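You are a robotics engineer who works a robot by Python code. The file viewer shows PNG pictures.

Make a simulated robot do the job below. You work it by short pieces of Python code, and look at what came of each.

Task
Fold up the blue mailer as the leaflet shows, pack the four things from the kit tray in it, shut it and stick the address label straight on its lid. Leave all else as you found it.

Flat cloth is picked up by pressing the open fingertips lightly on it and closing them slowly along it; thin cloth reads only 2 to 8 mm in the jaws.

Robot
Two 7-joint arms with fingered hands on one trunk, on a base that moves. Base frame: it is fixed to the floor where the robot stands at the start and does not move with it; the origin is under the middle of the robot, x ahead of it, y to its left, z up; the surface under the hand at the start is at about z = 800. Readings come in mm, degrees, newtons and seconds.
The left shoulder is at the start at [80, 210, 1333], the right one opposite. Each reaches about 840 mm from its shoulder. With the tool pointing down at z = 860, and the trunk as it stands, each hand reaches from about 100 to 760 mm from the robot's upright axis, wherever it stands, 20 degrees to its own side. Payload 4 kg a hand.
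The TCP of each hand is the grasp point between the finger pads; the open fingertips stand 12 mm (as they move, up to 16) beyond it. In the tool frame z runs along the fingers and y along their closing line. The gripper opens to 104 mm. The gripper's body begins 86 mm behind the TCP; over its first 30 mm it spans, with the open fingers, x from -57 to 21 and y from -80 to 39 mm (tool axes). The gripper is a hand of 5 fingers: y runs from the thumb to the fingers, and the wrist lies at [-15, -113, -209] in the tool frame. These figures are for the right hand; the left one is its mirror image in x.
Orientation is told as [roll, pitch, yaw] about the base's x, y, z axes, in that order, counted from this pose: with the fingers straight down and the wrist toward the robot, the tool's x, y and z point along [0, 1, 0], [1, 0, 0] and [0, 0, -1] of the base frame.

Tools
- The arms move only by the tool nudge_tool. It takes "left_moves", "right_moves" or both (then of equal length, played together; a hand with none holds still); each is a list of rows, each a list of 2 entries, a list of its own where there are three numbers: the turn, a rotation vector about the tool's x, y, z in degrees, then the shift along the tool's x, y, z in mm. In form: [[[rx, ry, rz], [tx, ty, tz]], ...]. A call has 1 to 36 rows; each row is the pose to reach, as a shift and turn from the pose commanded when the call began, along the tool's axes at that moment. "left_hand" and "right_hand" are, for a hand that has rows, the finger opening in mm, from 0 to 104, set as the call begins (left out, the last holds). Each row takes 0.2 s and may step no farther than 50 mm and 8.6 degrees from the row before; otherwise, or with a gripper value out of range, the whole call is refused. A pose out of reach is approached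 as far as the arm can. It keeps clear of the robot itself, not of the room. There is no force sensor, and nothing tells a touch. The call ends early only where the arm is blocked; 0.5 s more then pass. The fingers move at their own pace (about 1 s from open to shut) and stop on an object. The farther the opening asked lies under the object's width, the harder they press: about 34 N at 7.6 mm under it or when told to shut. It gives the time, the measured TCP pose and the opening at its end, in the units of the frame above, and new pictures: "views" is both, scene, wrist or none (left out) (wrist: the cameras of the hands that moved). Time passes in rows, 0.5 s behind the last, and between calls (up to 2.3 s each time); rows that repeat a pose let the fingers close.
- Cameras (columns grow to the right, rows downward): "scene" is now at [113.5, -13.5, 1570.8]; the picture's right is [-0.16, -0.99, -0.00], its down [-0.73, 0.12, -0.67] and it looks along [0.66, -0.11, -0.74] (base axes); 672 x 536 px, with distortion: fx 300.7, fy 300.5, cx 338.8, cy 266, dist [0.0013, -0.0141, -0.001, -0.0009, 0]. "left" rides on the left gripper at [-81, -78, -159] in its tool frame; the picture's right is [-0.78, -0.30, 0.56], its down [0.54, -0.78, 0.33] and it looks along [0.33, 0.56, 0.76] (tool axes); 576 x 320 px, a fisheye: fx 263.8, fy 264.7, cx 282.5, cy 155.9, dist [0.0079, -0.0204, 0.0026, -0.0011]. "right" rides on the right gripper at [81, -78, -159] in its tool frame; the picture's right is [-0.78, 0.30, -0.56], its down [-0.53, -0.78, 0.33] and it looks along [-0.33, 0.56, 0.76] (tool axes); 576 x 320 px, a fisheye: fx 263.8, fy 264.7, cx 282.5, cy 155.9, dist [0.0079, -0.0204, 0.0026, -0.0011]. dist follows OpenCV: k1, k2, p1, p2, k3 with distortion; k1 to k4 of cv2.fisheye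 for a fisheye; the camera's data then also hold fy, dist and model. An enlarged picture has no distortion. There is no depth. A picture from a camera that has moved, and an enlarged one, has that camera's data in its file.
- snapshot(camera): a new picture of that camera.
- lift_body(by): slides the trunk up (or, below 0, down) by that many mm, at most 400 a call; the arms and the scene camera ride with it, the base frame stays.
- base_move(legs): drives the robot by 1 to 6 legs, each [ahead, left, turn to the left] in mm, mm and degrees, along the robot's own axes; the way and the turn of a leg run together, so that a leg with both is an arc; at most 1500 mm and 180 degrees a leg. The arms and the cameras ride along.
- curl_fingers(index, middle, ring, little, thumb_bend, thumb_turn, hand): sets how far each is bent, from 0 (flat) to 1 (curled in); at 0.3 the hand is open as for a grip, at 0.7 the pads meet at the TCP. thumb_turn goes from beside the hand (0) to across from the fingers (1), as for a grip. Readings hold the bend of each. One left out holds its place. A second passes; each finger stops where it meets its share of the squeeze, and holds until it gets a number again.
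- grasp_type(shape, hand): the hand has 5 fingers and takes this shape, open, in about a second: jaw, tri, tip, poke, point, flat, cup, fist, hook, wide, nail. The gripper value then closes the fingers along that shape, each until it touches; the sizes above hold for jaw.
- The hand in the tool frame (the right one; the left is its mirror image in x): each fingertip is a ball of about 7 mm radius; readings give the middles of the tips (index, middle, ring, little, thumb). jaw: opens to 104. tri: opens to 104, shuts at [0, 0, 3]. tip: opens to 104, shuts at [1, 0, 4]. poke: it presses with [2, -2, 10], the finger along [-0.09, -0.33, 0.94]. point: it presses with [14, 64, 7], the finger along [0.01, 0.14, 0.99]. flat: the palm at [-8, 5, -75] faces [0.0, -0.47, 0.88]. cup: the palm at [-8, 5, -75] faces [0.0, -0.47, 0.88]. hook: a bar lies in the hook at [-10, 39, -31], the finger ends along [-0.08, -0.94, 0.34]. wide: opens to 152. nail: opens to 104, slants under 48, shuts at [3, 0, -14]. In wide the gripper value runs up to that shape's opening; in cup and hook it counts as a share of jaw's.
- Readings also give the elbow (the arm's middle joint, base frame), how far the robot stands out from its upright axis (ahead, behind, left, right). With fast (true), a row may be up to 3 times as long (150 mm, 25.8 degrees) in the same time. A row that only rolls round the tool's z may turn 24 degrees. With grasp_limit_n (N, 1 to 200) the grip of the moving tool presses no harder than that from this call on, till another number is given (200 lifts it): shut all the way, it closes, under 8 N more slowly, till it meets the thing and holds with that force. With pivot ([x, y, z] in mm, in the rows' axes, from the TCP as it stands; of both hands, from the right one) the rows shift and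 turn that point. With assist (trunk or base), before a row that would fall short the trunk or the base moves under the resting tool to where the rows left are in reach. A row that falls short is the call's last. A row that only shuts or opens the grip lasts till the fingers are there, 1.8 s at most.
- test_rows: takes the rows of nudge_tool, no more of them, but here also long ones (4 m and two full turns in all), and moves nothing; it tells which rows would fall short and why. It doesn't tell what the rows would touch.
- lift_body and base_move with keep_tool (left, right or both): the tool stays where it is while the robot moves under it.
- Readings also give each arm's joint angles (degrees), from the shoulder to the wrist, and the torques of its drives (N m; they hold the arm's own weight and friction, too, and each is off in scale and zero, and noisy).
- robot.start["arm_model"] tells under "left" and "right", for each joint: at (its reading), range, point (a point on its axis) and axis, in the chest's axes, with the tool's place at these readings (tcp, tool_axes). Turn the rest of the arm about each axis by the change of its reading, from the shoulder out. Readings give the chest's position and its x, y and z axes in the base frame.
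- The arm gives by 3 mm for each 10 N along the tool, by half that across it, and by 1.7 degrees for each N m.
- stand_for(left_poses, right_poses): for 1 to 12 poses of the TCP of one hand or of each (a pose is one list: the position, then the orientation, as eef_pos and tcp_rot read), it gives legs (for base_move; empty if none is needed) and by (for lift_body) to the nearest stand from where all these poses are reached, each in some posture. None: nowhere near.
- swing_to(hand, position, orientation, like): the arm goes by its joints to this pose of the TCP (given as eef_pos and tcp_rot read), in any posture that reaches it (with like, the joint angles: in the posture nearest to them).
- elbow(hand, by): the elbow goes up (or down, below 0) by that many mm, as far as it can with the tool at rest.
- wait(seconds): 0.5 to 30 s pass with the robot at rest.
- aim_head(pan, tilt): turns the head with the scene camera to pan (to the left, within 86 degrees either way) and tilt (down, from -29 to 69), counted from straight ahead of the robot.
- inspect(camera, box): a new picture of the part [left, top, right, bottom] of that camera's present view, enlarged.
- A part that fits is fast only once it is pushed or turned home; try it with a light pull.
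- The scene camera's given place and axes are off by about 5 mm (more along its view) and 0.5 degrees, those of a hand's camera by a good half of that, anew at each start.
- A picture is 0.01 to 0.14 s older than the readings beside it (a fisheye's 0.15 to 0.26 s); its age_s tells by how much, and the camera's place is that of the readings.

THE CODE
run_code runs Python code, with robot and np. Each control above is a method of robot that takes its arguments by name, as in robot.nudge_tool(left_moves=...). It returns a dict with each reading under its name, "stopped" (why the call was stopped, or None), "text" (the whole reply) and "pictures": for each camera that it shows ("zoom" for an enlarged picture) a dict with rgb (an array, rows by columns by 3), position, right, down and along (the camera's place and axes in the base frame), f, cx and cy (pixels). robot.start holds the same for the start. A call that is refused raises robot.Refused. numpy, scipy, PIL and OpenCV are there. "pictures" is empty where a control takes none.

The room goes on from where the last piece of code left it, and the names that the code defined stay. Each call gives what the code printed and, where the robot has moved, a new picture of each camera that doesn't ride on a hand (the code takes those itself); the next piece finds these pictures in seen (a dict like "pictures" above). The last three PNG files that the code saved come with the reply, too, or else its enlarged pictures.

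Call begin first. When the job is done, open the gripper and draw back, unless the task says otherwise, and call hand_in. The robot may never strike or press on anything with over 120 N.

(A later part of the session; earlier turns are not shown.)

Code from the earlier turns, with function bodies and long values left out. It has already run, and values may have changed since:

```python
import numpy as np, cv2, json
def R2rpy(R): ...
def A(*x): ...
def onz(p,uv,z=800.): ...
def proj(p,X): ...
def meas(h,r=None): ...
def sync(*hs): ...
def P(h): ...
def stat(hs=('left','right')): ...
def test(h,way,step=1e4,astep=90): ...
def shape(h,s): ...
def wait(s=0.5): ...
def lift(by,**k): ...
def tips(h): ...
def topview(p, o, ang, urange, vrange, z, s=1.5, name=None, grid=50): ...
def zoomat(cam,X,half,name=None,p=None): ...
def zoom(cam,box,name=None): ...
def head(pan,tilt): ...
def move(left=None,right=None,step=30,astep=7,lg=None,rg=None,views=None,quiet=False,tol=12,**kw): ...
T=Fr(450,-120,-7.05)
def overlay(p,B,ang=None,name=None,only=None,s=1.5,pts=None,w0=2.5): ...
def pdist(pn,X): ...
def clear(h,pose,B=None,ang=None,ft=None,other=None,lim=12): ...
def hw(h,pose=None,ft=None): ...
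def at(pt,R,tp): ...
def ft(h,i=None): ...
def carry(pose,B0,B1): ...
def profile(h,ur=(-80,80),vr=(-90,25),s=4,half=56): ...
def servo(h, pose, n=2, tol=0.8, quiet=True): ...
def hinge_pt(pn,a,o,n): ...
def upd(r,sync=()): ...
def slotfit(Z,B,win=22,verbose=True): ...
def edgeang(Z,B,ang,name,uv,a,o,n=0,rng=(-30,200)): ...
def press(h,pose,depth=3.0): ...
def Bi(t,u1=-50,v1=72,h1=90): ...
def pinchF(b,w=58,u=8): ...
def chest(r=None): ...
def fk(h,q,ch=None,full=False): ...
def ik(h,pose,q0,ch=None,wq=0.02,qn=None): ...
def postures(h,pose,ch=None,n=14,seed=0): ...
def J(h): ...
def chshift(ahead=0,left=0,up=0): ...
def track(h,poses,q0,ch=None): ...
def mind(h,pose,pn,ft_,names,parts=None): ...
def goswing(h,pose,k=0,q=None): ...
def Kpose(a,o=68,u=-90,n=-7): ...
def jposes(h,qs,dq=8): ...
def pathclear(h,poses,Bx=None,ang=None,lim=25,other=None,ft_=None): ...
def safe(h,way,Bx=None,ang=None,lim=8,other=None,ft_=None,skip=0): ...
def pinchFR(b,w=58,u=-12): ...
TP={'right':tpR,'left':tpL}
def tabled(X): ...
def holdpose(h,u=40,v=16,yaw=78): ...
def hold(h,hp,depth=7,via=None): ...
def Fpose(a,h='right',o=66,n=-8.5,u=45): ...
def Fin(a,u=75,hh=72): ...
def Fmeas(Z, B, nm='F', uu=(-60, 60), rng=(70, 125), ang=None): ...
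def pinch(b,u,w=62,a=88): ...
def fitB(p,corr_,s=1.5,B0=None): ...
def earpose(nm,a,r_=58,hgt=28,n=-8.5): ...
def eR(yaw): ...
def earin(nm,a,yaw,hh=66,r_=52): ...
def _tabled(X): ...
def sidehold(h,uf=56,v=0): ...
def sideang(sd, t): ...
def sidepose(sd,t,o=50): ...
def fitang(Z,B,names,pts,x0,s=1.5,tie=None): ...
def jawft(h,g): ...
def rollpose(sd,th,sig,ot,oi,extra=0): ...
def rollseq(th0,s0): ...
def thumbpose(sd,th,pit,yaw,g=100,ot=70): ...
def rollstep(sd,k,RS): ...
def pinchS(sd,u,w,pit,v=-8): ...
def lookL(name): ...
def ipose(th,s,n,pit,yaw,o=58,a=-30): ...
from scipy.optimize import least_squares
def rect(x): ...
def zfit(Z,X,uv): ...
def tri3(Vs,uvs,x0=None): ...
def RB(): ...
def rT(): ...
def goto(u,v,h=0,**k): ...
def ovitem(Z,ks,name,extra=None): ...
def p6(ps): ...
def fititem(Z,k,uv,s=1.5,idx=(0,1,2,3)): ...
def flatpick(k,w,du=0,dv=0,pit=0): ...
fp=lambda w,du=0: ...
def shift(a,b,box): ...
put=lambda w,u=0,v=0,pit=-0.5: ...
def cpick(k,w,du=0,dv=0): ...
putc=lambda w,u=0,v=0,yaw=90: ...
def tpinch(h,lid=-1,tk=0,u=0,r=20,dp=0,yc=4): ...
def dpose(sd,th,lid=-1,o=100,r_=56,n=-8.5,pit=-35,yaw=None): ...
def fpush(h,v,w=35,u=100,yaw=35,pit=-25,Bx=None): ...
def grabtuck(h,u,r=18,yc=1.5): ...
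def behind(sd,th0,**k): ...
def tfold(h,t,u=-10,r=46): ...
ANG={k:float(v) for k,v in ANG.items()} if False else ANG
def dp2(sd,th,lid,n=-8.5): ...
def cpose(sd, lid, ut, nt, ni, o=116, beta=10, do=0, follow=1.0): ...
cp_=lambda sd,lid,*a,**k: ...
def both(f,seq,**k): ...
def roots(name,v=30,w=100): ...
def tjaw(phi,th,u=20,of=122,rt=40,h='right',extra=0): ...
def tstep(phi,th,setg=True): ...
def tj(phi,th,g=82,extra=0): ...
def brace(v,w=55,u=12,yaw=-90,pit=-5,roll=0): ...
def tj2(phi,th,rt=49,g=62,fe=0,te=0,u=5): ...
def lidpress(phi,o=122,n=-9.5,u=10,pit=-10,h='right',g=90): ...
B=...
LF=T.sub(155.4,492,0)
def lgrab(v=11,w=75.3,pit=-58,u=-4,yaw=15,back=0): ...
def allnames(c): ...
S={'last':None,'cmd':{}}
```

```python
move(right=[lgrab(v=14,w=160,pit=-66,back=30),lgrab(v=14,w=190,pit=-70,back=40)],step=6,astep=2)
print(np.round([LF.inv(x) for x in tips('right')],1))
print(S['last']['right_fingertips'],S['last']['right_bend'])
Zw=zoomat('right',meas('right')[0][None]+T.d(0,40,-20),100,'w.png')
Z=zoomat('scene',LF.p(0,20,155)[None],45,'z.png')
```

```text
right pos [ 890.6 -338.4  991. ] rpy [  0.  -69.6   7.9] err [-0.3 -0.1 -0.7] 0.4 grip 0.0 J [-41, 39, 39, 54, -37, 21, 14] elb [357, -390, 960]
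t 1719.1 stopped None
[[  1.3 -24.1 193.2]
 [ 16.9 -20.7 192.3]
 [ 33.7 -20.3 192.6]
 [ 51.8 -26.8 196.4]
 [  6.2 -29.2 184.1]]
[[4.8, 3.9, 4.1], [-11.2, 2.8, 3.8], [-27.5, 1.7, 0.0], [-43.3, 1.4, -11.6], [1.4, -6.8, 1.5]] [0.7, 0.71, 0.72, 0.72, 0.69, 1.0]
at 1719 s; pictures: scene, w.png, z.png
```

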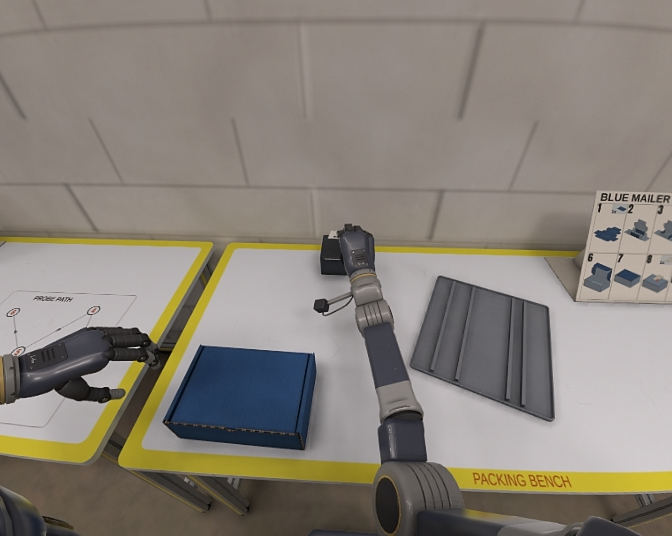

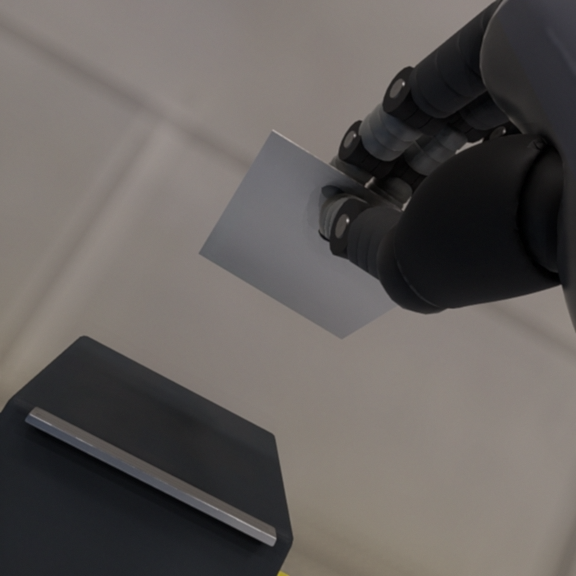

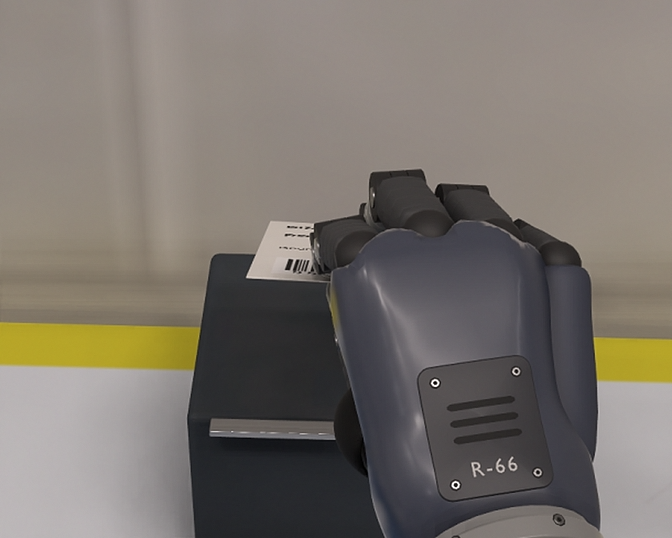

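```python
from scipy.spatial.transform import Rotation as Rot_
print(Zw['rgb'].shape,Z['rgb'].shape)
LC={'NL':A(-38,0,0),'NR':A(38,0,0),'FL':A(-38,114,0),'FR':A(38,114,0)}
def fitL(obs,x0,wt=None):
    # x: near-edge centre (base), rotvec of label axes (u,v,n)
    def f(x):
        R=Rot_.from_rotvec(x[3:]).as_matrix()
        r=[]
        for V,k,uv in obs:
            X=x[:3]+R@LC[k]; d=np.linalg.norm(X-V['position'])
            r.append((proj(V,X[None])[0]-A(*uv))*d/V['f']*(1 if V['rgb'].shape[1]==672 else 0.4))
        return np.concatenate(r)
    so=least_squares(f,x0); return so.x,so.fun
RT_=np.array([T.d(1,0,0),T.d(0,1,0),T.d(0,0,1)]).T
x0=np.r_[LF.p(10,-35,193),Rot_.from_matrix(RT_@Rot_.from_euler('x',-28,degrees=True).as_matrix()).as_rotvec()]
obs=[(Zw,'NL',(272,130)),(Zw,'FL',(198,252)),(Zw,'FR',(342,339)),(Z,'NL',(246,277)),(Z,'FL',(270,221))]
x,r=fitL(obs,x0); print(np.round(r,1))
RL=Rot_.from_rotvec(x[3:]).as_matrix()
print({k:np.round(LF.inv(x[:3]+RL@c),1) for k,c in LC.items()})
print('euler ZXY in T',Rot_.from_matrix(RT_.T@RL).as_euler('ZXY',degrees=True))
p,R=meas('right'); Lp=R.T@(x[:3]-p); LR=R.T@RL
print(np.round(Lp,1),np.round(LR,3))
print('tips in label',np.round([(RL.T@(t-x[:3])) for t in tips('right')],1))
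```

```text
(576, 576, 3) (538, 672, 3)
[ 0.  -0.2 -0.2  0.6  0.8  0.3  0.1  0.  -0.4 -0.3]
{'NL': array([-27. , -39.4, 197. ]), 'NR': array([ 49. , -39.2, 195.7]), 'FL': array([-28.1,  63.1, 147. ]), 'FR': array([ 47.9,  63.2, 145.6])}
euler ZXY in T [  0.6 -26.    1.2]
[ -0.7   0.9 -13. ] [[-1.  -0.2 -0.1]
 [-0.1 -0.1  1. ]
 [-0.2  1.   0.1]]
tips in label [[-9.6 15.1  3.7]
 [ 6.  18.4  4.6]
 [22.8 18.5  5.3]
 [40.8 10.8  6.1]
 [-4.6 14.5 -6.7]]
at 1719 s; pictures: none, as the robot has not moved
```

```python
print(TP)
RB_=np.array([B.d(1,0,0),B.d(0,1,0),B.d(0,0,1)]).T
WL=85.0
def lplace(tilt=26,dw=0,u=20,v=57,yaw=0,roll=0):
    # far edge centre at B(u,v,WL+dw); label tilted (near edge up) by tilt
    Rl=RB_@Rot_.from_euler('ZXY',[yaw,-tilt,roll],degrees=True).as_matrix()
    pn=B.p(u,v,WL+dw)-Rl@A(0,114,0)
    Rh=Rl@LR.T
    return pn-Rh@Lp,Rh
for t in (26,18,10):
    p,R=lplace(t); print(t,np.round(B.inv(p),1),np.round(R2rpy(R),1),'wrist',np.round(B.inv(p+R@A(-15,-113,-209))),'cam',np.round(B.inv(p+R@A(81,-78,-159))))
print(robot.stand_for(right_poses=[list(map(float,np.r_[lplace(t)[0],R2rpy(lplace(t)[1])])) for t in (26,18,10)])['text'])
```

```text
{'right': array([13.5, 62.8, -0.5]), 'left': array([-13.5,  62.8,  -0.5])}
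26 [ 16.4 -34.1 129.6] [ -2.9 -69.4   8.7] wrist [  92. -258.   98.] cam [ -17. -225.  111.]
18 [ 16.4 -39.4 116.5] [-13.5 -76.8  18.8] wrist [  92. -256.   54.] cam [ -17. -226.   72.]
10 [ 16.4 -42.9 102.7] [-44.7 -82.8  49.6] wrist [  92. -249.   10.] cam [ -17. -221.   32.]
legs: []
by: -100.0
at 1719 s; pictures: scene
```

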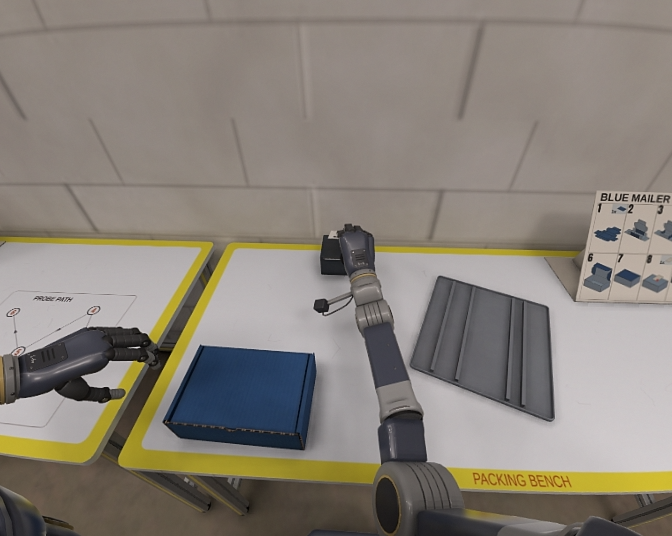

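```python
def ray(V,uv):
    d=V['along']+V['right']*(uv[0]-V['cx'])/V['f']+V['down']*(uv[1]-V['cy'])/V['f']; return A(*V['position']),d/np.linalg.norm(d)
p,R=meas('right')
for k in ('position','along','right','down'): Zw[k]=np.array(Zw[k],float)
TH=[]
for uv in [(320,205),(320,235),(332,255),(355,265),(378,278),(390,297),(420,312),(445,310),(500,297),(560,285),(345,225),(340,197),(385,205),(410,215)]:
    o,d=ray(Zw,uv); o=R.T@(o-p); d=R.T@d; s=(0-o[0])/d[0]; X=o+s*d; TH.append(X)
    print(uv,np.round(X),[ (pit,round(float(X[1]*np.sin(np.radians(pit))-X[2]*np.cos(np.radians(pit)))),round(float(X[1]*np.cos(np.radians(pit))+X[2]*np.sin(np.radians(pit))))) for pit in (50,60,70)])
```

```text
(320, 205) [ 0.  5. 25.] [(50, -12, 23), (60, -8, 25), (70, -4, 26)]
(320, 235) [ 0. -8. 17.] [(50, -17, 8), (60, -15, 11), (70, -13, 13)]
(332, 255) [  0. -17.   3.] [(50, -15, -8), (60, -16, -5), (70, -17, -2)]
(355, 265) [  0. -22. -12.] [(50, -9, -24), (60, -13, -22), (70, -17, -19)]
(378, 278) [  0. -27. -26.] [(50, -4, -38), (60, -11, -36), (70, -17, -34)]
(390, 297) [  0. -33. -34.] [(50, -4, -47), (60, -12, -46), (70, -20, -43)]
(420, 312) [  0. -38. -47.] [(50, 2, -60), (60, -9, -60), (70, -19, -57)]
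(445, 310) [  0. -38. -56.] [(50, 7, -67), (60, -5, -67), (70, -16, -65)]
(500, 297) [  0. -36. -71.] [(50, 18, -78), (60, 4, -80), (70, -10, -79)]
(560, 285) [  0. -35. -86.] [(50, 28, -88), (60, 12, -92), (70, -4, -92)]
(345, 225) [ 0. -7.  2.] [(50, -6, -3), (60, -7, -2), (70, -7, -1)]
(340, 197) [ 0.  5. 12.] [(50, -4, 13), (60, -1, 13), (70, 1, 13)]
(385, 205) [  0.  -4. -18.] [(50, 8, -17), (60, 5, -18), (70, 2, -19)]
(410, 215) [  0. -10. -32.] [(50, 13, -32), (60, 7, -33), (70, 1, -34)]
at 1719 s; pictures: none, as the robot has not moved
```

```python
c=chest(); print(c)
q=J('right'); print(q, ik('right',meas('right'),q))
print([ (j['range']) for j in robot.start['arm_model']['right']['joints']] if 'joints' in robot.start['arm_model']['right'] else robot.start['arm_model']['right'])
```

```text
(array([ 169.3, -280.8, 1204.7]), array([[ 1. ,  0.1,  0. ],
       [-0.1,  1. ,  0. ],
       [-0. , -0. ,  1. ]]))
[-41.2  38.6  39.4  54.3 -37.1  21.2  14.3] (array([-40.7,  38.7,  39.3,  53.7, -37.2,  21.4,  14.5]), 0.0005389700745391387)
{'at': [-0.67, 21.32, 31.86, 128.59, 8.73, -114.71, -26.6], 'range': [[-107.0, 107.0], [-66.0, 124.0], [-147.0, 147.0], [2.0, 147.0], [-164.0, 164.0], [-115.0, 115.0], [-172.0, 172.0]], 'point': [[77.3, -209.4, 70.3], [77.4, -209.5, 0.3], [110.3, -209.1, -83.4], [171.1, -197.9, -285.1], [193.4, -230.7, -195.4], [273.9, -313.8, -27.5], [316.2, -313.8, -83.3]], 'axis': [[0.0019, -0.0004, -1.0], [0.0117, -0.9999, 0.0004], [0.3653, 0.0039, -0.9309], [-0.4813, -0.8551, -0.1925], [0.3949, -0.4076, 0.8233], [-0.357, -0.8938, -0.2713], [0.6038, 0.0007, -0.7971]], 'slides': [False, False, False, False, False, False, False], 'tcp': [387.9, -298.6, -236.4], 'tool_axes': [[0.0, 1.0, 0.001], [1.0, 0.0, 0.0025], [0.0025, 0.001, -1.0]]}
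at 1719 s; pictures: none, as the robot has not moved
```

```python
PIN=A(0,15,0)   # pinch point in label frame
def lplace(tilt=26,dw=0,u=20,v=57,yaw=0,roll=0,ht=None):
    # label tilt 'tilt'; hand held as for a label tilt 'ht'
    ht=tilt if ht is None else ht
    Rl=RB_@Rot_.from_euler('ZXY',[yaw,-tilt,roll],degrees=True).as_matrix()
    pin=B.p(u,v,WL+dw)+Rl@(PIN-A(0,114,0))
    Rh=RB_@Rot_.from_euler('ZXY',[yaw,-ht,roll],degrees=True).as_matrix()@LR.T
    return pin-Rh@(Lp+LR@PIN),Rh
def chat(u,v,z,h=0):
    a=np.radians(T.h+h); p=T.p(u,v,0); p[2]=z
    return p+A(3*np.cos(a),3*np.sin(a),0),np.array([[np.cos(a),-np.sin(a),0],[np.sin(a),np.cos(a),0],[0,0,1]])
def lpin(u=20,v=48,w=92,pit=-30,yaw=-75,roll=0): return at(B.p(u,v,w),B.R(roll,pit,yaw),TP['left'])
for (u,v) in [(-30,-440),(-30,-380),(-80,-420),(30,-420)]:
  for z in (1200,1280,1350):
    ch=chat(u,v,z)
    qr=J('right'); out=[]
    for ps in (lplace(26,40),lplace(13,ht=26)):
        for _ in range(3): qr,e=ik('right',ps,qr,ch)
        out.append((qr.round().astype(int).tolist(),round(e,2)))
    ql=J('left')
    for _ in range(3): ql,e=ik('left',lpin(),ql,ch)
    print(u,v,z,out,'L',ql.round().astype(int).tolist(),round(e,2))
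```

```text
-30 -440 1200 [([-104, 39, 118, 98, -80, 37, 46], 0.0), ([-102, 38, 124, 88, -71, 47, 35], 0.0)] L [17, 51, -46, 42, 101, -64, -86] 0.0
-30 -440 1280 [([-89, -10, 52, 83, 45, 37, -38], 0.0), ([-93, -8, 56, 69, 36, 46, -28], 0.0)] L [9, 51, -43, 22, 109, -64, -104] 0.0
-30 -440 1350 [([-95, -5, 62, 66, 28, 46, -23], 0.0), ([-85, 7, 73, 48, -3, 56, -6], 0.0)] L [2, 51, -31, 5, 107, -62, -119] 15.41
-30 -380 1200 [([-76, -20, 30, 106, 71, 38, -66], 0.0), ([-80, -21, 29, 95, 62, 47, -54], 0.0)] L [28, 41, -53, 63, 95, -63, -77] 0.0
-30 -380 1280 [([-80, -20, 30, 90, 58, 47, -49], 0.0), ([-83, -17, 31, 76, 52, 56, -39], 0.0)] L [24, 39, -53, 48, 102, -60, -93] 0.0
-30 -380 1350 [([-86, -16, 35, 73, 50, 56, -37], 0.0), ([-89, -9, 40, 56, 41, 64, -27], 0.0)] L [14, 40, -49, 28, 112, -60, -111] 0.0
-80 -420 1200 [([-41, -14, 20, 104, 33, 18, -30], 0.0), ([-47, -16, 22, 93, 28, 30, -23], 0.0)] L [15, 48, -49, 49, 99, -58, -80] 0.0
-80 -420 1280 [([-63, -16, 34, 88, 35, 35, -27], 0.0), ([-67, -14, 35, 75, 30, 46, -20], 0.0)] L [8, 47, -46, 32, 108, -57, -98] 0.0
-80 -420 1350 [([-72, -13, 40, 71, 28, 47, -18], 0.0), ([-75, -6, 48, 54, 18, 57, -10], 0.0)] L [-4, 51, -30, 5, 109, -60, -119] 5.65
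30 -420 1200 [([-103, 54, 121, 96, -83, 45, 33], 0.0), ([-101, 50, 127, 85, -75, 53, 25], 0.0)] L [27, 48, -47, 48, 100, -71, -86] 0.0
30 -420 1280 [([-104, 42, 122, 80, -63, 47, 20], 0.0), ([-99, 38, 123, 67, -59, 57, 13], 0.0)] L [21, 47, -46, 30, 105, -69, -102] 0.0
30 -420 1350 [([-104, 28, 112, 63, -38, 50, 4], 0.0), ([-91, 25, 105, 45, -38, 63, 0], 0.0)] L [9, 51, -32, 5, 105, -70, -121] 6.71
at 1719 s; pictures: none, as the robot has not moved
```

```python
lift(80); stat()
goto(-60,-385,0)
sync('left','right'); stat()
print(np.round(B.inv(meas('right')[0])),np.round(B.inv(meas('left')[0])))
Zw=zoomat('right',meas('right')[0][None]+T.d(0,40,-20),100,'w.png')
```

```text
[167.8, -281.4, 1285.6] None
left pos [ 541.8   15.9 1079.5] rpy [  1.2 -21.3 -52.6] err [0. 0. 0.] 0.0 grip 51.2 J [94, 29, -37, 112, 89, -110, -52] elb [265, 49, 1016]
right pos [ 889.  -339.  1070.2] rpy [  0.  -69.6   7.9] err [0. 0. 0.] 0.0 grip 0.0 J [-42, 39, 41, 54, -38, 22, 15] elb [356, -391, 1042]
t 1720.6 stopped None
[72.7, -16.1, -7.1] None
(array([ -57., -387.]), -0.0)
left pos [ 448.   287.1 1080.2] rpy [  1.3 -21.4 -52.1] err [0. 0. 0.] 0.0 grip 51.2 J [94, 29, -37, 112, 89, -110, -52] elb [172, 317, 1016]
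right pos [ 799.2  -64.5 1070.7] rpy [  0.  -69.7   8.1] err [0. 0. 0.] 0.0 grip 0.0 J [-42, 39, 41, 54, -38, 22, 15] elb [264, -120, 1044]
t 1723.2 stopped None
[-93. 212. 271.] [-387. -189.  280.]
at 1723 s; pictures: scene, w.png
```

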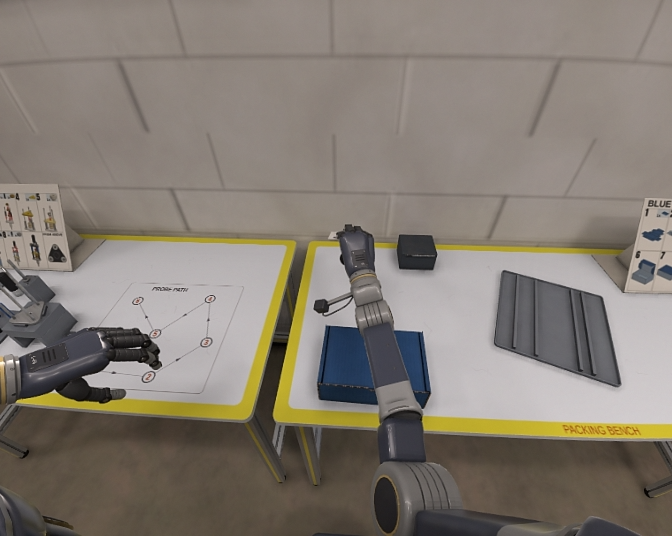

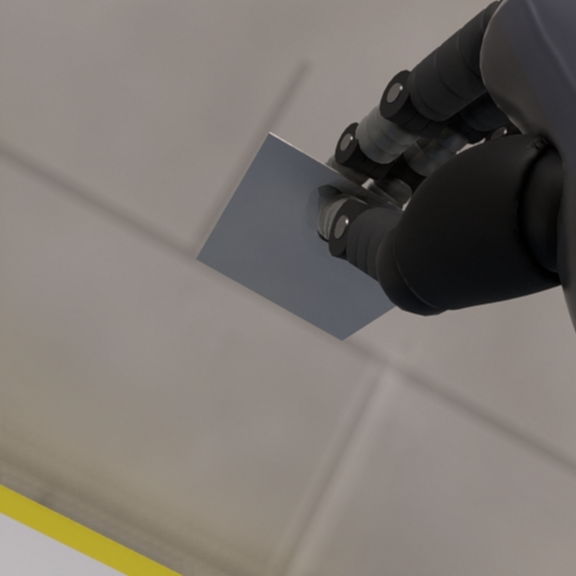

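```python
way=[lplace(26,dw=140),lplace(26,dw=60)]
print(test('right',way,astep=30))
move(right=way,step=20)
head(-6,54)
servo('right',lplace(26,dw=60)); stat()
Z=zoomat('scene',B.p(0,0,100)[None],85,'z.png')
Zw=zoomat('right',meas('right')[0][None]+T.d(0,40,-40),130,'w.png')
```

```text
every row is in reach
right fingertips at the last pose, as now bent (base frame): [[544.0, -129.0, 992.0], [545.0, -146.0, 992.0], [543.0, -163.0, 991.0], [533.0, -180.0, 996.0], [539.0, -135.0, 983.0]]
right pos [ 539.1 -136.5  989.1] rpy [ -2.7 -69.7   8.7] err [-0.4 -1.2 -0.5] 0.4 grip 0.0 J [-63, -21, 25, 94, 47, 39, -39] elb [50, -328, 1013]
t 1728.1 stopped None
left pos [ 447.8  286.2 1080.4] rpy [  1.3 -21.3 -52.1] err [-0.2 -0.9  0.2] 0.1 grip 51.2 J [94, 30, -37, 112, 89, -110, -52] elb [174, 318, 1016]
right pos [ 540.3 -135.6  988.8] rpy [ -3.1 -69.    8.8] err [0. 0. 0.] 0.0 grip 0.0 J [-62, -20, 24, 95, 48, 38, -41] elb [50, -328, 1009]
t 1730.6 stopped None
at 1731 s; pictures: scene, z.png, w.png
```

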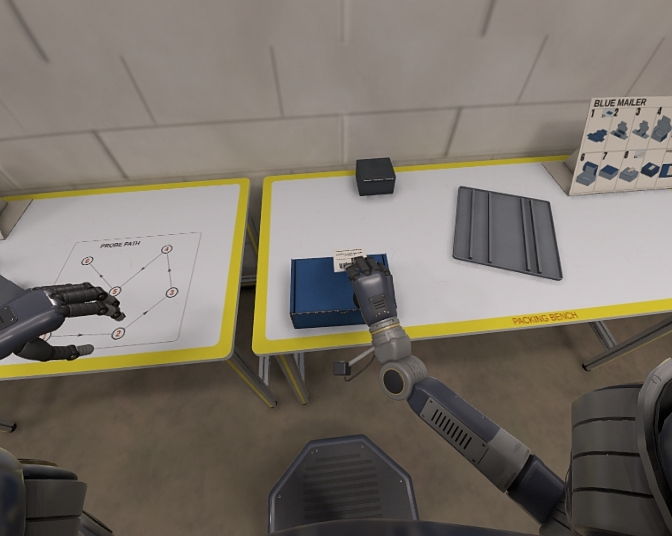

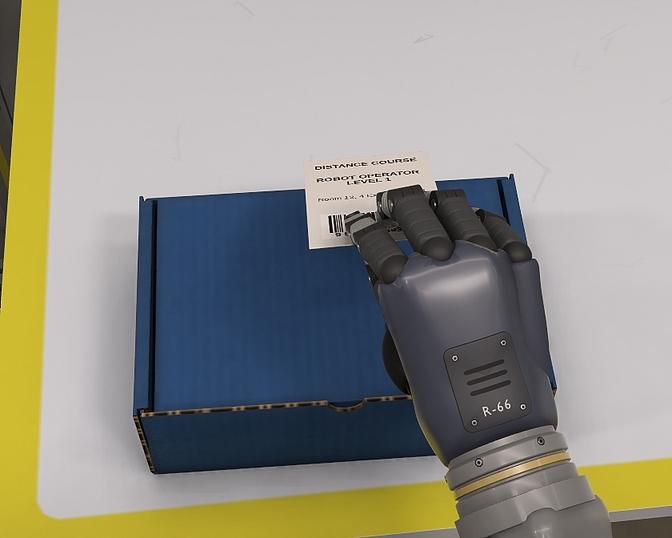

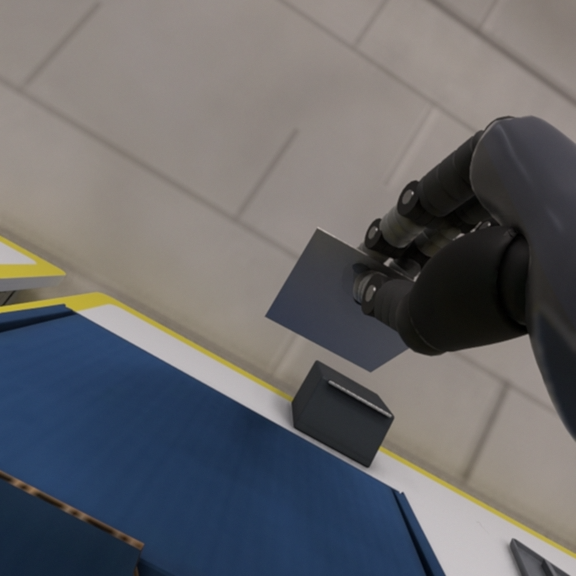

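```python
def labpts(h='right'):
    p,R=meas(h); return np.array([p+R@(Lp+LR@LC[k]) for k in ('NL','NR','FR','FL')])
tgtpts=np.array([B.p(20+a,b,WL) for a,b in ((-38,-57),(38,-57),(38,57),(-38,57))])
overlay(Z,B,ANG,'o.png',pts=np.r_[labpts(),tgtpts])
print(proj(Z,labpts()).round(1))
L=zoom('scene',[600,130,672,190],'leaf.png')
```

```text
[[309.  245.6]
 [451.2 236.9]
 [423.8 149.9]
 [301.2 157.1]]
at 1731 s; pictures: o.png, leaf.png
```

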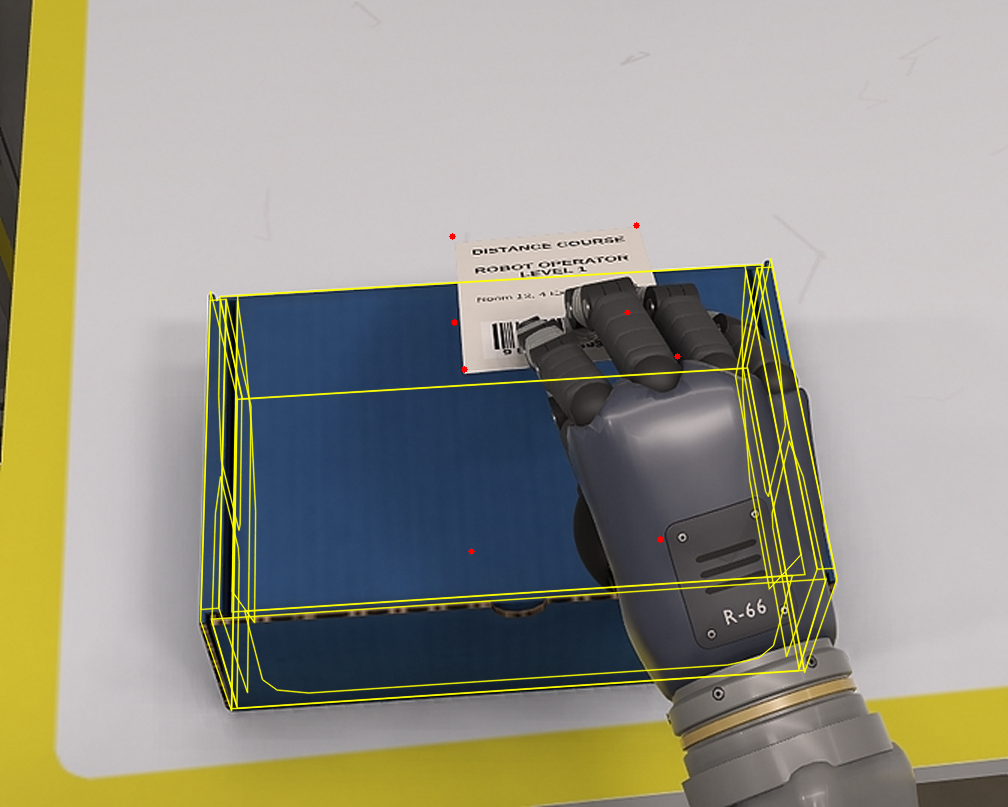

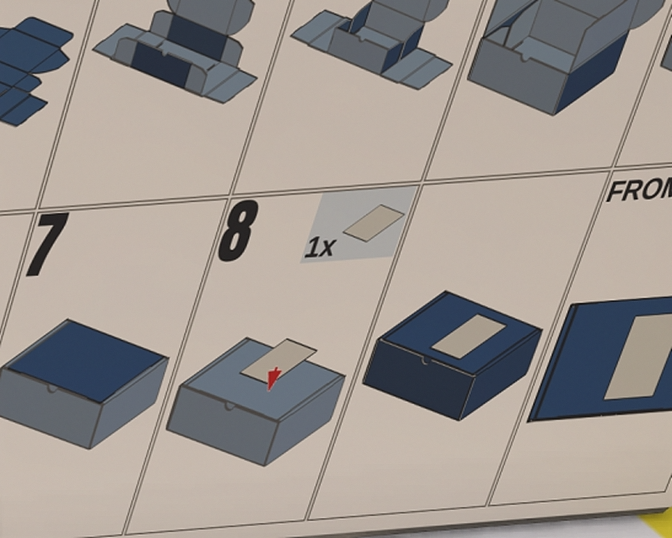

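```python
move(right=lplace(26,dw=15),step=10); servo('right',lplace(26,dw=15))
Z=zoomat('scene',B.p(0,0,90)[None],75,'z.png')
Zw=zoomat('right',meas('right')[0][None]+T.d(0,40,-40),110,'w.png')
Z2=zoomat('scene',B.p(20,20,110)[None],40,'z2.png')
print(proj(Z,labpts()).round(1),proj(Zw,labpts()).round(1),proj(Z2,labpts()).round(1))
```

```text
right pos [ 540.6 -135.2  945.7] rpy [ -3.7 -69.4   9.2] err [1.1 0.1 1.1] 0.4 grip 0.0 J [-65, -18, 25, 85, 42, 45, -34] elb [62, -320, 1004]
t 1732.0 stopped None
[[305.6 281.9]
 [458.2 272. ]
 [428.2 170.1]
 [295.5 178.3]] [[315.7 163.2]
 [504.8 276.6]
 [380.9 349.8]
 [249.6 274.7]] [[221.3 394.7]
 [507.4 376.1]
 [451.1 185. ]
 [202.2 200.3]]
at 1732 s; pictures: scene, z.png, w.png, z2.png
```

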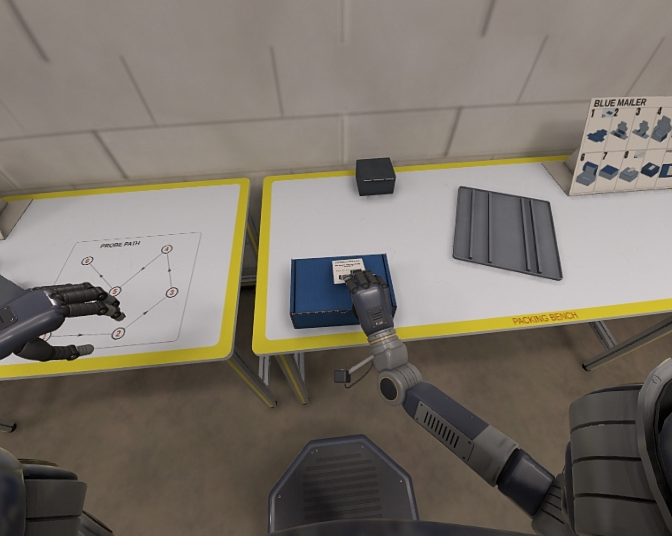

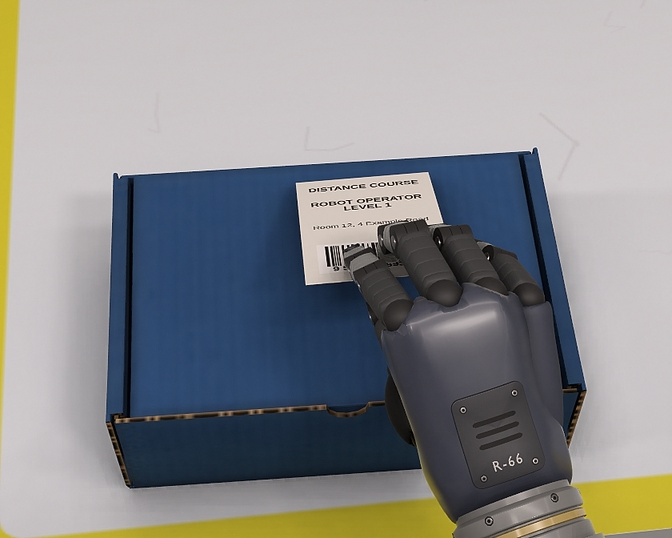

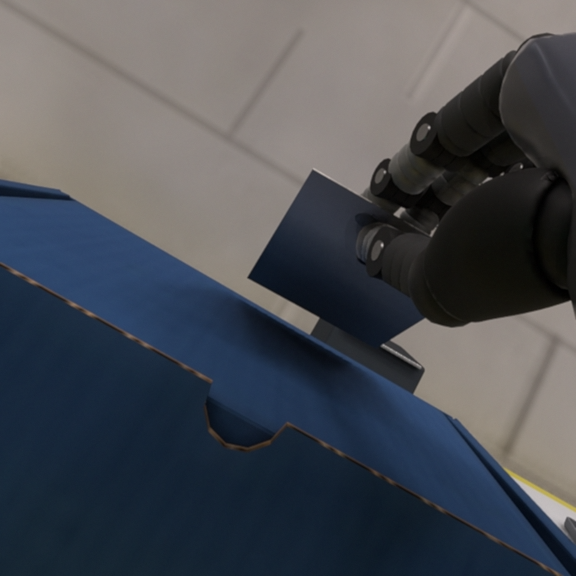

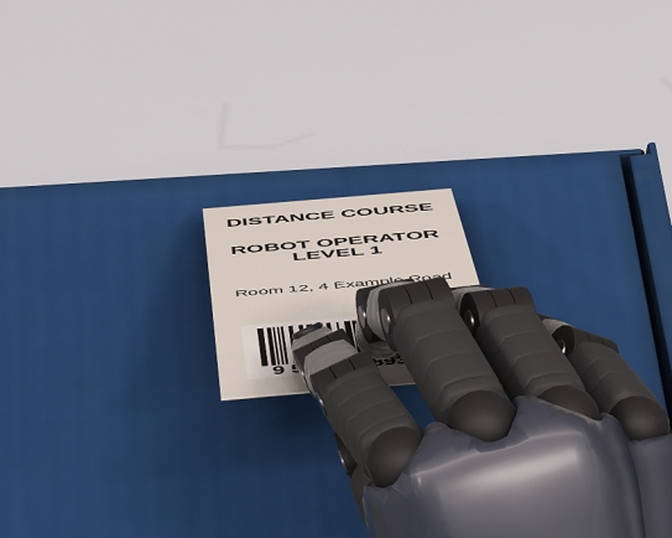

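```python
def curL():
    p,R=meas('right'); return np.r_[p+R@Lp,Rot_.from_matrix(R@LR).as_rotvec()]
def repL(x):
    RL=Rot_.from_rotvec(x[3:]).as_matrix()
    print({k:np.round(B.inv(x[:3]+RL@c),1).tolist() for k,c in LC.items()})
    print('yaw,tilt,roll in B',Rot_.from_matrix(RB_.T@RL).as_euler('ZXY',degrees=True).round(2)); return RL
obs=[(Zw,'NL',(312.5,168.5)),(Zw,'FL',(247.5,276.5)),(Zw,'FR',(379,349)),(Z2,'NL',(220,400.5)),(Z2,'FL',(202.5,209)),(Z2,'FR',(451.5,188))]
x,r=fitL(obs,curL()); print(r.round(1)); RL=repL(x)
# lid edges in the same pictures
for nm,V,uvs,w in [('back edge',Z,[(130,176),(518,151.5)],85),('back edge2',Z2,[(0,187),(622,151.5)],85),('front wall',Z,[(120,421),(320,408.5)],84),('left edge',Z,[(133,180),(130,412)],85),('right',Z,[(519,155),(548,300)],85)]:
    q=np.array([B.inv(onz(V,uv,800+w)) for uv in uvs]); d=q[1]-q[0]; print(nm,q.round(1).tolist(),round(np.degrees(np.arctan2(d[1],d[0])),2))
```

```text
[ 0.1 -0.4 -0.1  0.4  0.4  0.3  0.1  0.2 -0.1 -0.2 -0.2 -0.1]
{'NL': [-19.0, -46.9, 149.1], 'NR': [57.0, -45.8, 150.6], 'FL': [-19.4, 55.2, 98.4], 'FR': [56.6, 56.3, 99.9]}
yaw,tilt,roll in B [  0.2 -26.4  -1.3]
Traceback (most recent call last):
  File "code250", line 11, in <module>
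    q=np.array([B.inv(onz(V,uv,800+w)) for uv in uvs]); d=q[1]-q[0]; print(nm,q.round(1).tolist(),round(np.degrees(np.arctan2(d[1],d[0])),2))
                      ~~~^^^^^^^^^^^^
TypeError: tuple indices must be integers or slices, not tuple
at 1732 s; pictures: none, as the robot has not moved
```

```python
def onz(V,uv,z=800.0):
    o=np.array(V['position'],float); d=np.array(V['along'])+np.array(V['right'])*(uv[0]-V['cx'])/V['f']+np.array(V['down'])*(uv[1]-V['cy'])/V['f']
    X=o+d*(z-o[2])/d[2]
    so=least_squares(lambda x: proj(V,np.array([[x[0],x[1],z]]))[0]-np.array(uv,float),X[:2]); return A(so.x[0],so.x[1],z)
for nm,V,uvs,w in [('back edge',Z,[(130,176),(518,151.5)],85),('back edge2',Z2,[(0,187),(622,151.5)],85),('front wall',Z,[(120,421),(320,408.5)],84),('left edge',Z,[(133,180),(130,412)],85),('right',Z,[(519,155),(548,300)],85)]:
    q=np.array([B.inv(onz(V,uv,800+w)) for uv in uvs]); d=q[1]-q[0]; print(nm,q.round(1).tolist(),round(np.degrees(np.arctan2(d[1],d[0])),2))
p,R=meas('right'); Lp=R.T@(x[:3]-p); LR=R.T@RL
print('tips in label',np.round([(RL.T@(t-x[:3])) for t in tips('right')],1))
topview(Z,B.p(0,0,0)[:2],B.h,(-150,150),(-110,110),885,s=3,name='t.png',grid=20);
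```

```text
back edge [[-115.6, 77.4, 85.0], [113.4, 78.5, 85.0]] 0.29
back edge2 [[-81.8, 78.4, 85.0], [114.1, 77.9, 85.0]] -0.15
front wall [[-118.2, -81.1, 84.0], [-14.6, -81.4, 84.0]] -0.18
left edge [[-113.8, 74.3, 85.0], [-113.0, -76.8, 85.0]] -89.71
right [[113.6, 75.9, 85.0], [114.0, -25.1, 85.0]] -89.77
tips in label [[-11.7  15.    3.5]
 [  5.9  20.3   6.1]
 [ 22.9  19.1   3.2]
 [ 41.3  11.5   5.9]
 [ -3.9  15.6  -6.8]]
at 1732 s; pictures: t.png
```

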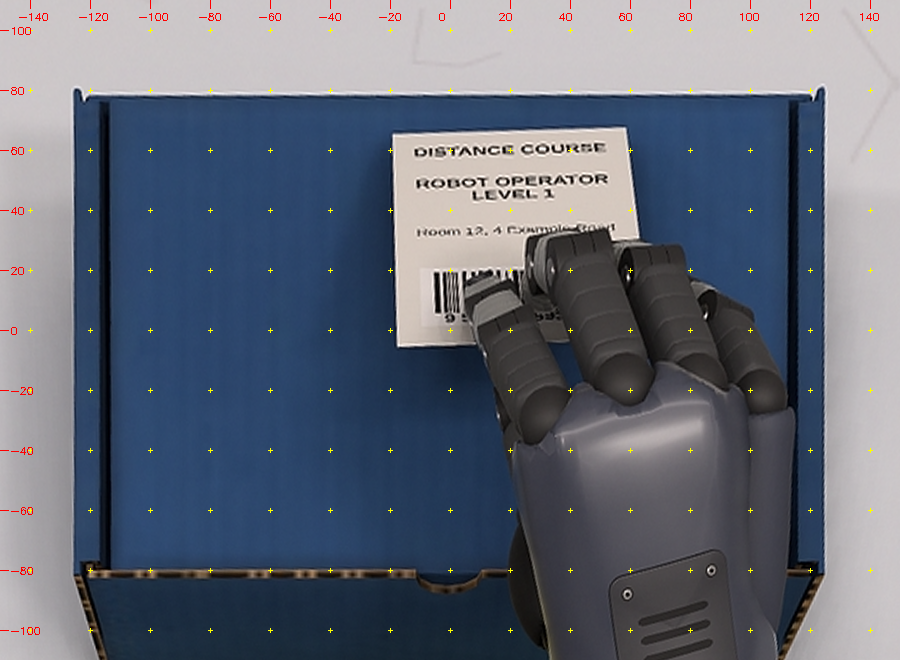

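```python
WL=84.0
shape('left','point'); sync('left')
print(S['last']['left_fingertips'])
def lpin(u=16,v=48,w=92,pit=-12,yaw=-70,roll=0): return at(B.p(u,v,w),B.R(roll,pit,yaw),TP['left'])
ps=lpin(); print(np.round([B.inv(ps[0]+ps[1]@np.array(f)) for f in S['last']['left_fingertips']]))
way=[lpin(u=-150,v=20,w=240),lpin(u=-60,v=48,w=150)]
print(test('left',way+[lpin(w=130),lpin()],astep=30))
print(clear('left',lpin(w=95),B,ANG,other=hw('right',lplace(13,ht=27))))
print(clear('left',lpin(w=130),B,ANG,other=hw('right')))
```

```text
[[-14.0, 63.8, -1.4], [10.1, -8.0, -56.1], [24.7, -11.9, -55.9], [37.8, -9.9, -61.9], [-18.9, 34.5, -28.4]]
[[ 17.  48.  93.]
 [-68.  43. 132.]
 [-77.  55. 131.]
 [-80.  68. 137.]
 [-14.  31. 113.]]
every row is in reach
left fingertips at the last pose, as now bent (base frame): [[620.0, -149.0, 893.0], [628.0, -65.0, 932.0], [642.0, -58.0, 931.0], [654.0, -55.0, 937.0], [608.0, -116.0, 913.0]]
index/lid:3
at 1734 s; pictures: scene
```

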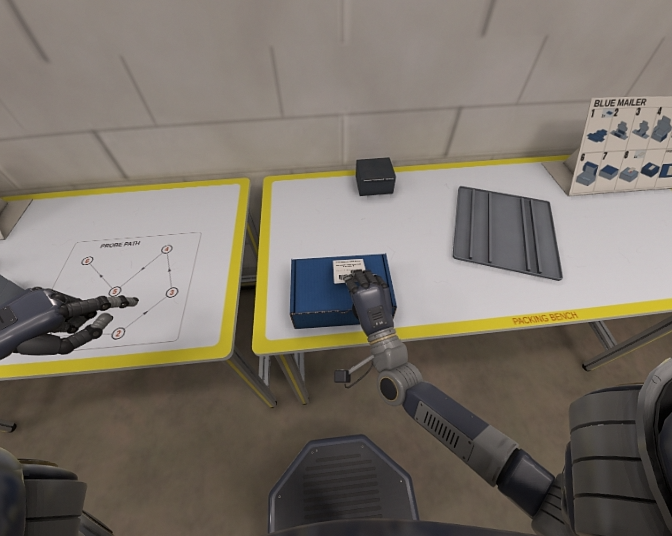

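```python
safe('left',way,B,ANG,lim=15,other=hw('right'))
move(left=way,step=25); servo('left',way[-1])
move(right=lplace(26.4,dw=3.5),step=5); servo('right',lplace(26.4,dw=3.5),tol=0.5); stat()
repL(curL())
Z=zoomat('scene',B.p(0,0,90)[None],75,'z.png')
Zw=zoomat('right',meas('right')[0][None]+T.d(0,40,-40),110,'w.png')
Zl=zoomat('left',B.p(20,20,95)[None],90,'l.png')
print(proj(Z,labpts()).round(1),proj(Zw,labpts()).round(1),proj(Zl,labpts()).round(1))
```

```text
left pos [631.7 -10.3 934.9] rpy [  0.  -11.9 -79.2] err [-2.  -0.6 -1.6] 0.4 grip 0.0 J [31, 44, -53, 70, 74, -69, -58] elb [357, 280, 1061]
t 1737.9 stopped None
right pos [ 540.8 -136.3  933.5] rpy [  0.3 -69.7   5. ] err [ 0.1 -0.4  0.3] 0.2 grip 0.0 J [-67, -18, 26, 82, 43, 48, -32] elb [66, -321, 1007]
t 1740.5 stopped None
left pos [634.2 -10.5 936.9] rpy [ -0.4 -12.3 -78.6] err [ 0.   0.1 -0.1] 0.0 grip 0.0 J [31, 44, -53, 70, 75, -69, -58] elb [355, 282, 1061]
right pos [ 541.5 -135.6  932.8] rpy [  1.3 -69.8   4.4] err [0. 0. 0.] 0.0 grip 0.0 J [-67, -18, 27, 81, 42, 48, -31] elb [66, -321, 1006]
t 1741.6 stopped None
{'NL': [-18.4, -44.4, 137.9], 'NR': [57.6, -44.2, 137.6], 'FL': [-18.8, 57.7, 87.3], 'FR': [57.2, 57.9, 87.0]}
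yaw,tilt,roll in B [  0.3 -26.4   0.2]
[[305.8 294.3]
 [456.2 284.9]
 [427.1 183.6]
 [296.1 191.4]] [[312.1 161.9]
 [504.  271.1]
 [379.6 347.2]
 [246.  275.5]] [[377.8 248.4]
 [354.6 114.9]
 [186.6 321. ]
 [178.4 443.7]]
at 1742 s; pictures: scene, z.png, w.png, l.png
```

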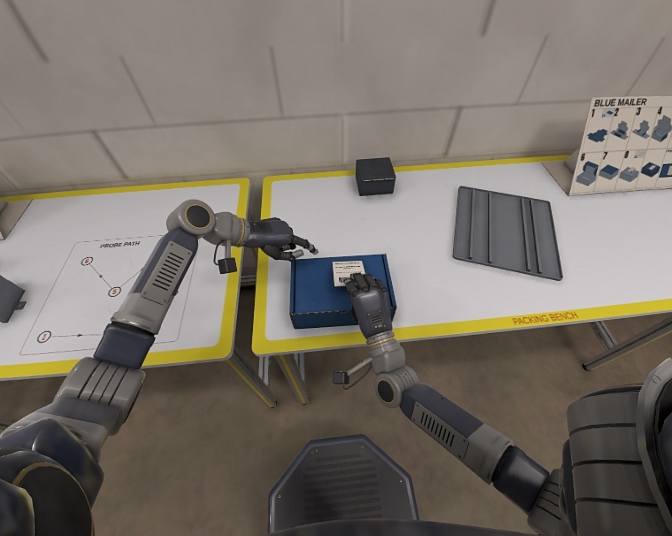

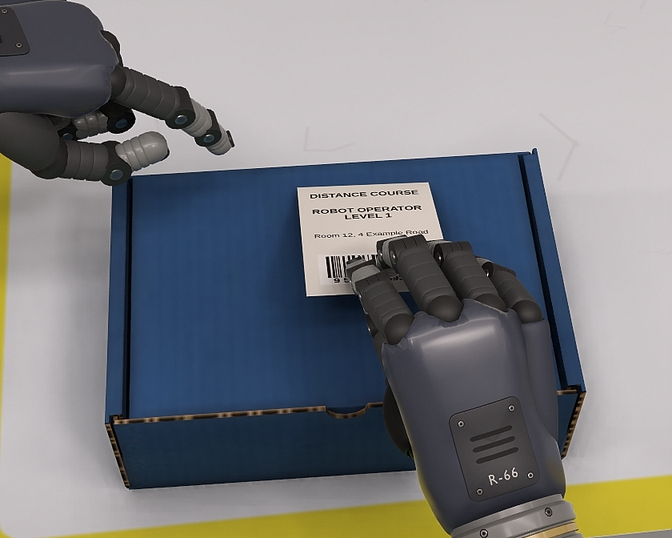

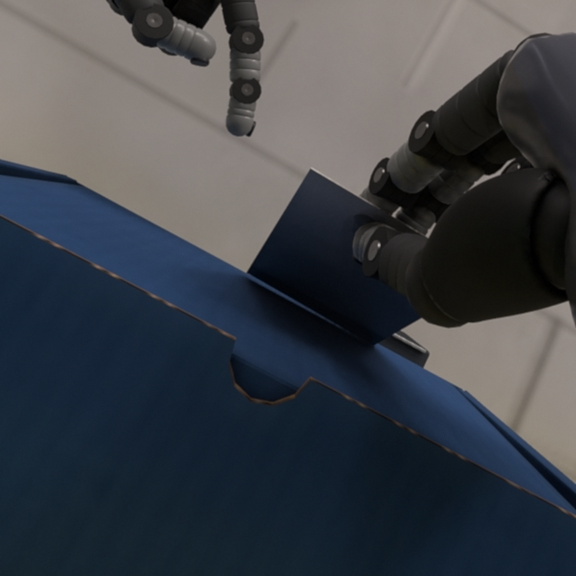

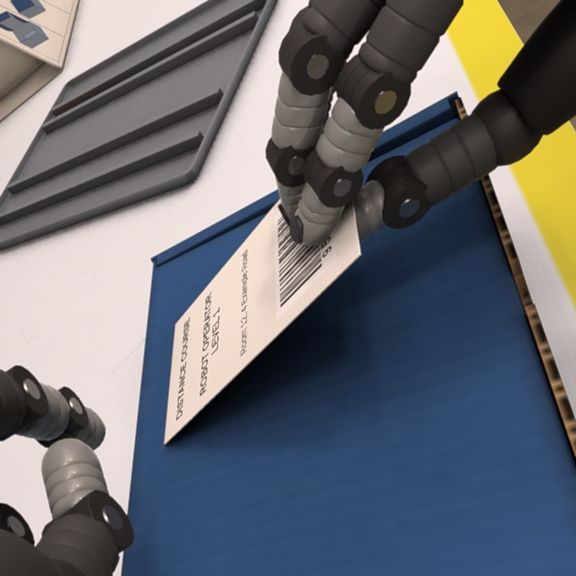

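```python
obs=[(Zw,'NL',(310.5,167.5)),(Zw,'FL',(246.5,273)),(Zw,'FR',(377,345)),(Z,'NL',(306.5,295.5)),(Z,'FL',(297.5,187)),(Z,'FR',(428,182))]
x,r=fitL(obs,curL()); print(r.round(1)); RL=repL(x)
Z2=zoomat('scene',B.p(20,20,110)[None],40,'z2.png')
print(proj(Z2,np.array([x[:3]+RL@LC[k] for k in ('NL','NR','FR','FL')])).round(1))
print(S['last']['right_fingertips'],S['last']['right_bend'])
```

```text
[-0.1  0.   0.4  0.1  0.6  0.5  0.  -0.  -0.4  0.1 -0.1 -0.1]
{'NL': [-18.0, -43.9, 135.9], 'NR': [58.0, -44.4, 134.3], 'FL': [-18.2, 59.8, 88.5], 'FR': [57.7, 59.2, 86.9]}
yaw,tilt,roll in B [  0.1 -24.6   1.4]
[[222.9 420. ]
 [504.  407.4]
 [450.3 206.8]
 [204.8 216.9]]
[[6.0, 3.1, 4.2], [-11.7, 2.9, 4.7], [-27.1, -1.0, -0.1], [-43.3, 1.4, -11.6], [0.9, -7.9, 1.7]] [0.71, 0.71, 0.72, 0.72, 0.69, 1.0]
at 1742 s; pictures: z2.png
```

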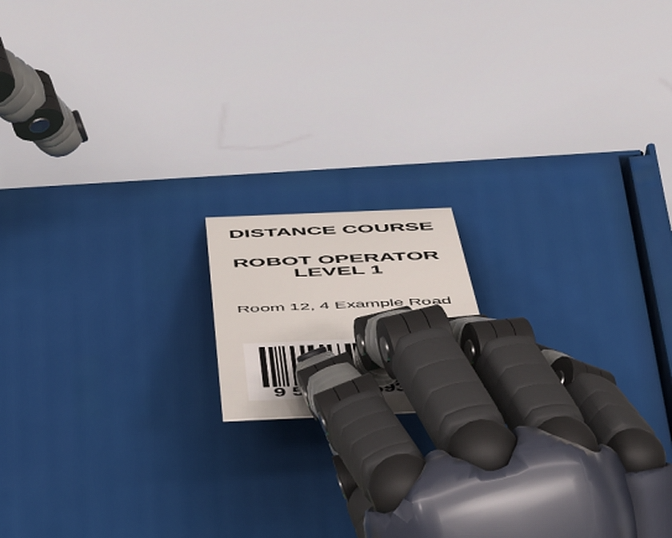

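```python
way=[lplace(t,v=56,ht=26.4) for t in (25,23,21,19.5,18)]
move(right=way,step=3)
Z2=zoomat('scene',B.p(20,20,110)[None],40,'z2.png')
Zw=zoomat('right',meas('right')[0][None]+T.d(0,40,-40),110,'w.png')
Zl=zoomat('left',B.p(20,20,95)[None],90,'l.png')
print(np.round([B.inv(t) for t in tips('right')],1))
```

```text
right pos [ 530.8 -133.3  915.5] rpy [ -0.1 -69.7   5.3] err [-3.5  1.6 -0.8] 0.4 grip 0.0 J [-67, -18, 25, 78, 42, 52, -31] elb [66, -321, 1006]
t 1743.7 stopped None
[[  8.7 -39.6 116.9]
 [ 25.7 -34.9 116.6]
 [ 42.1 -36.9 114.6]
 [ 60.2 -42.6 120.9]
 [ 15.1 -44.3 107.5]]
at 1744 s; pictures: scene, z2.png, w.png, l.png
```

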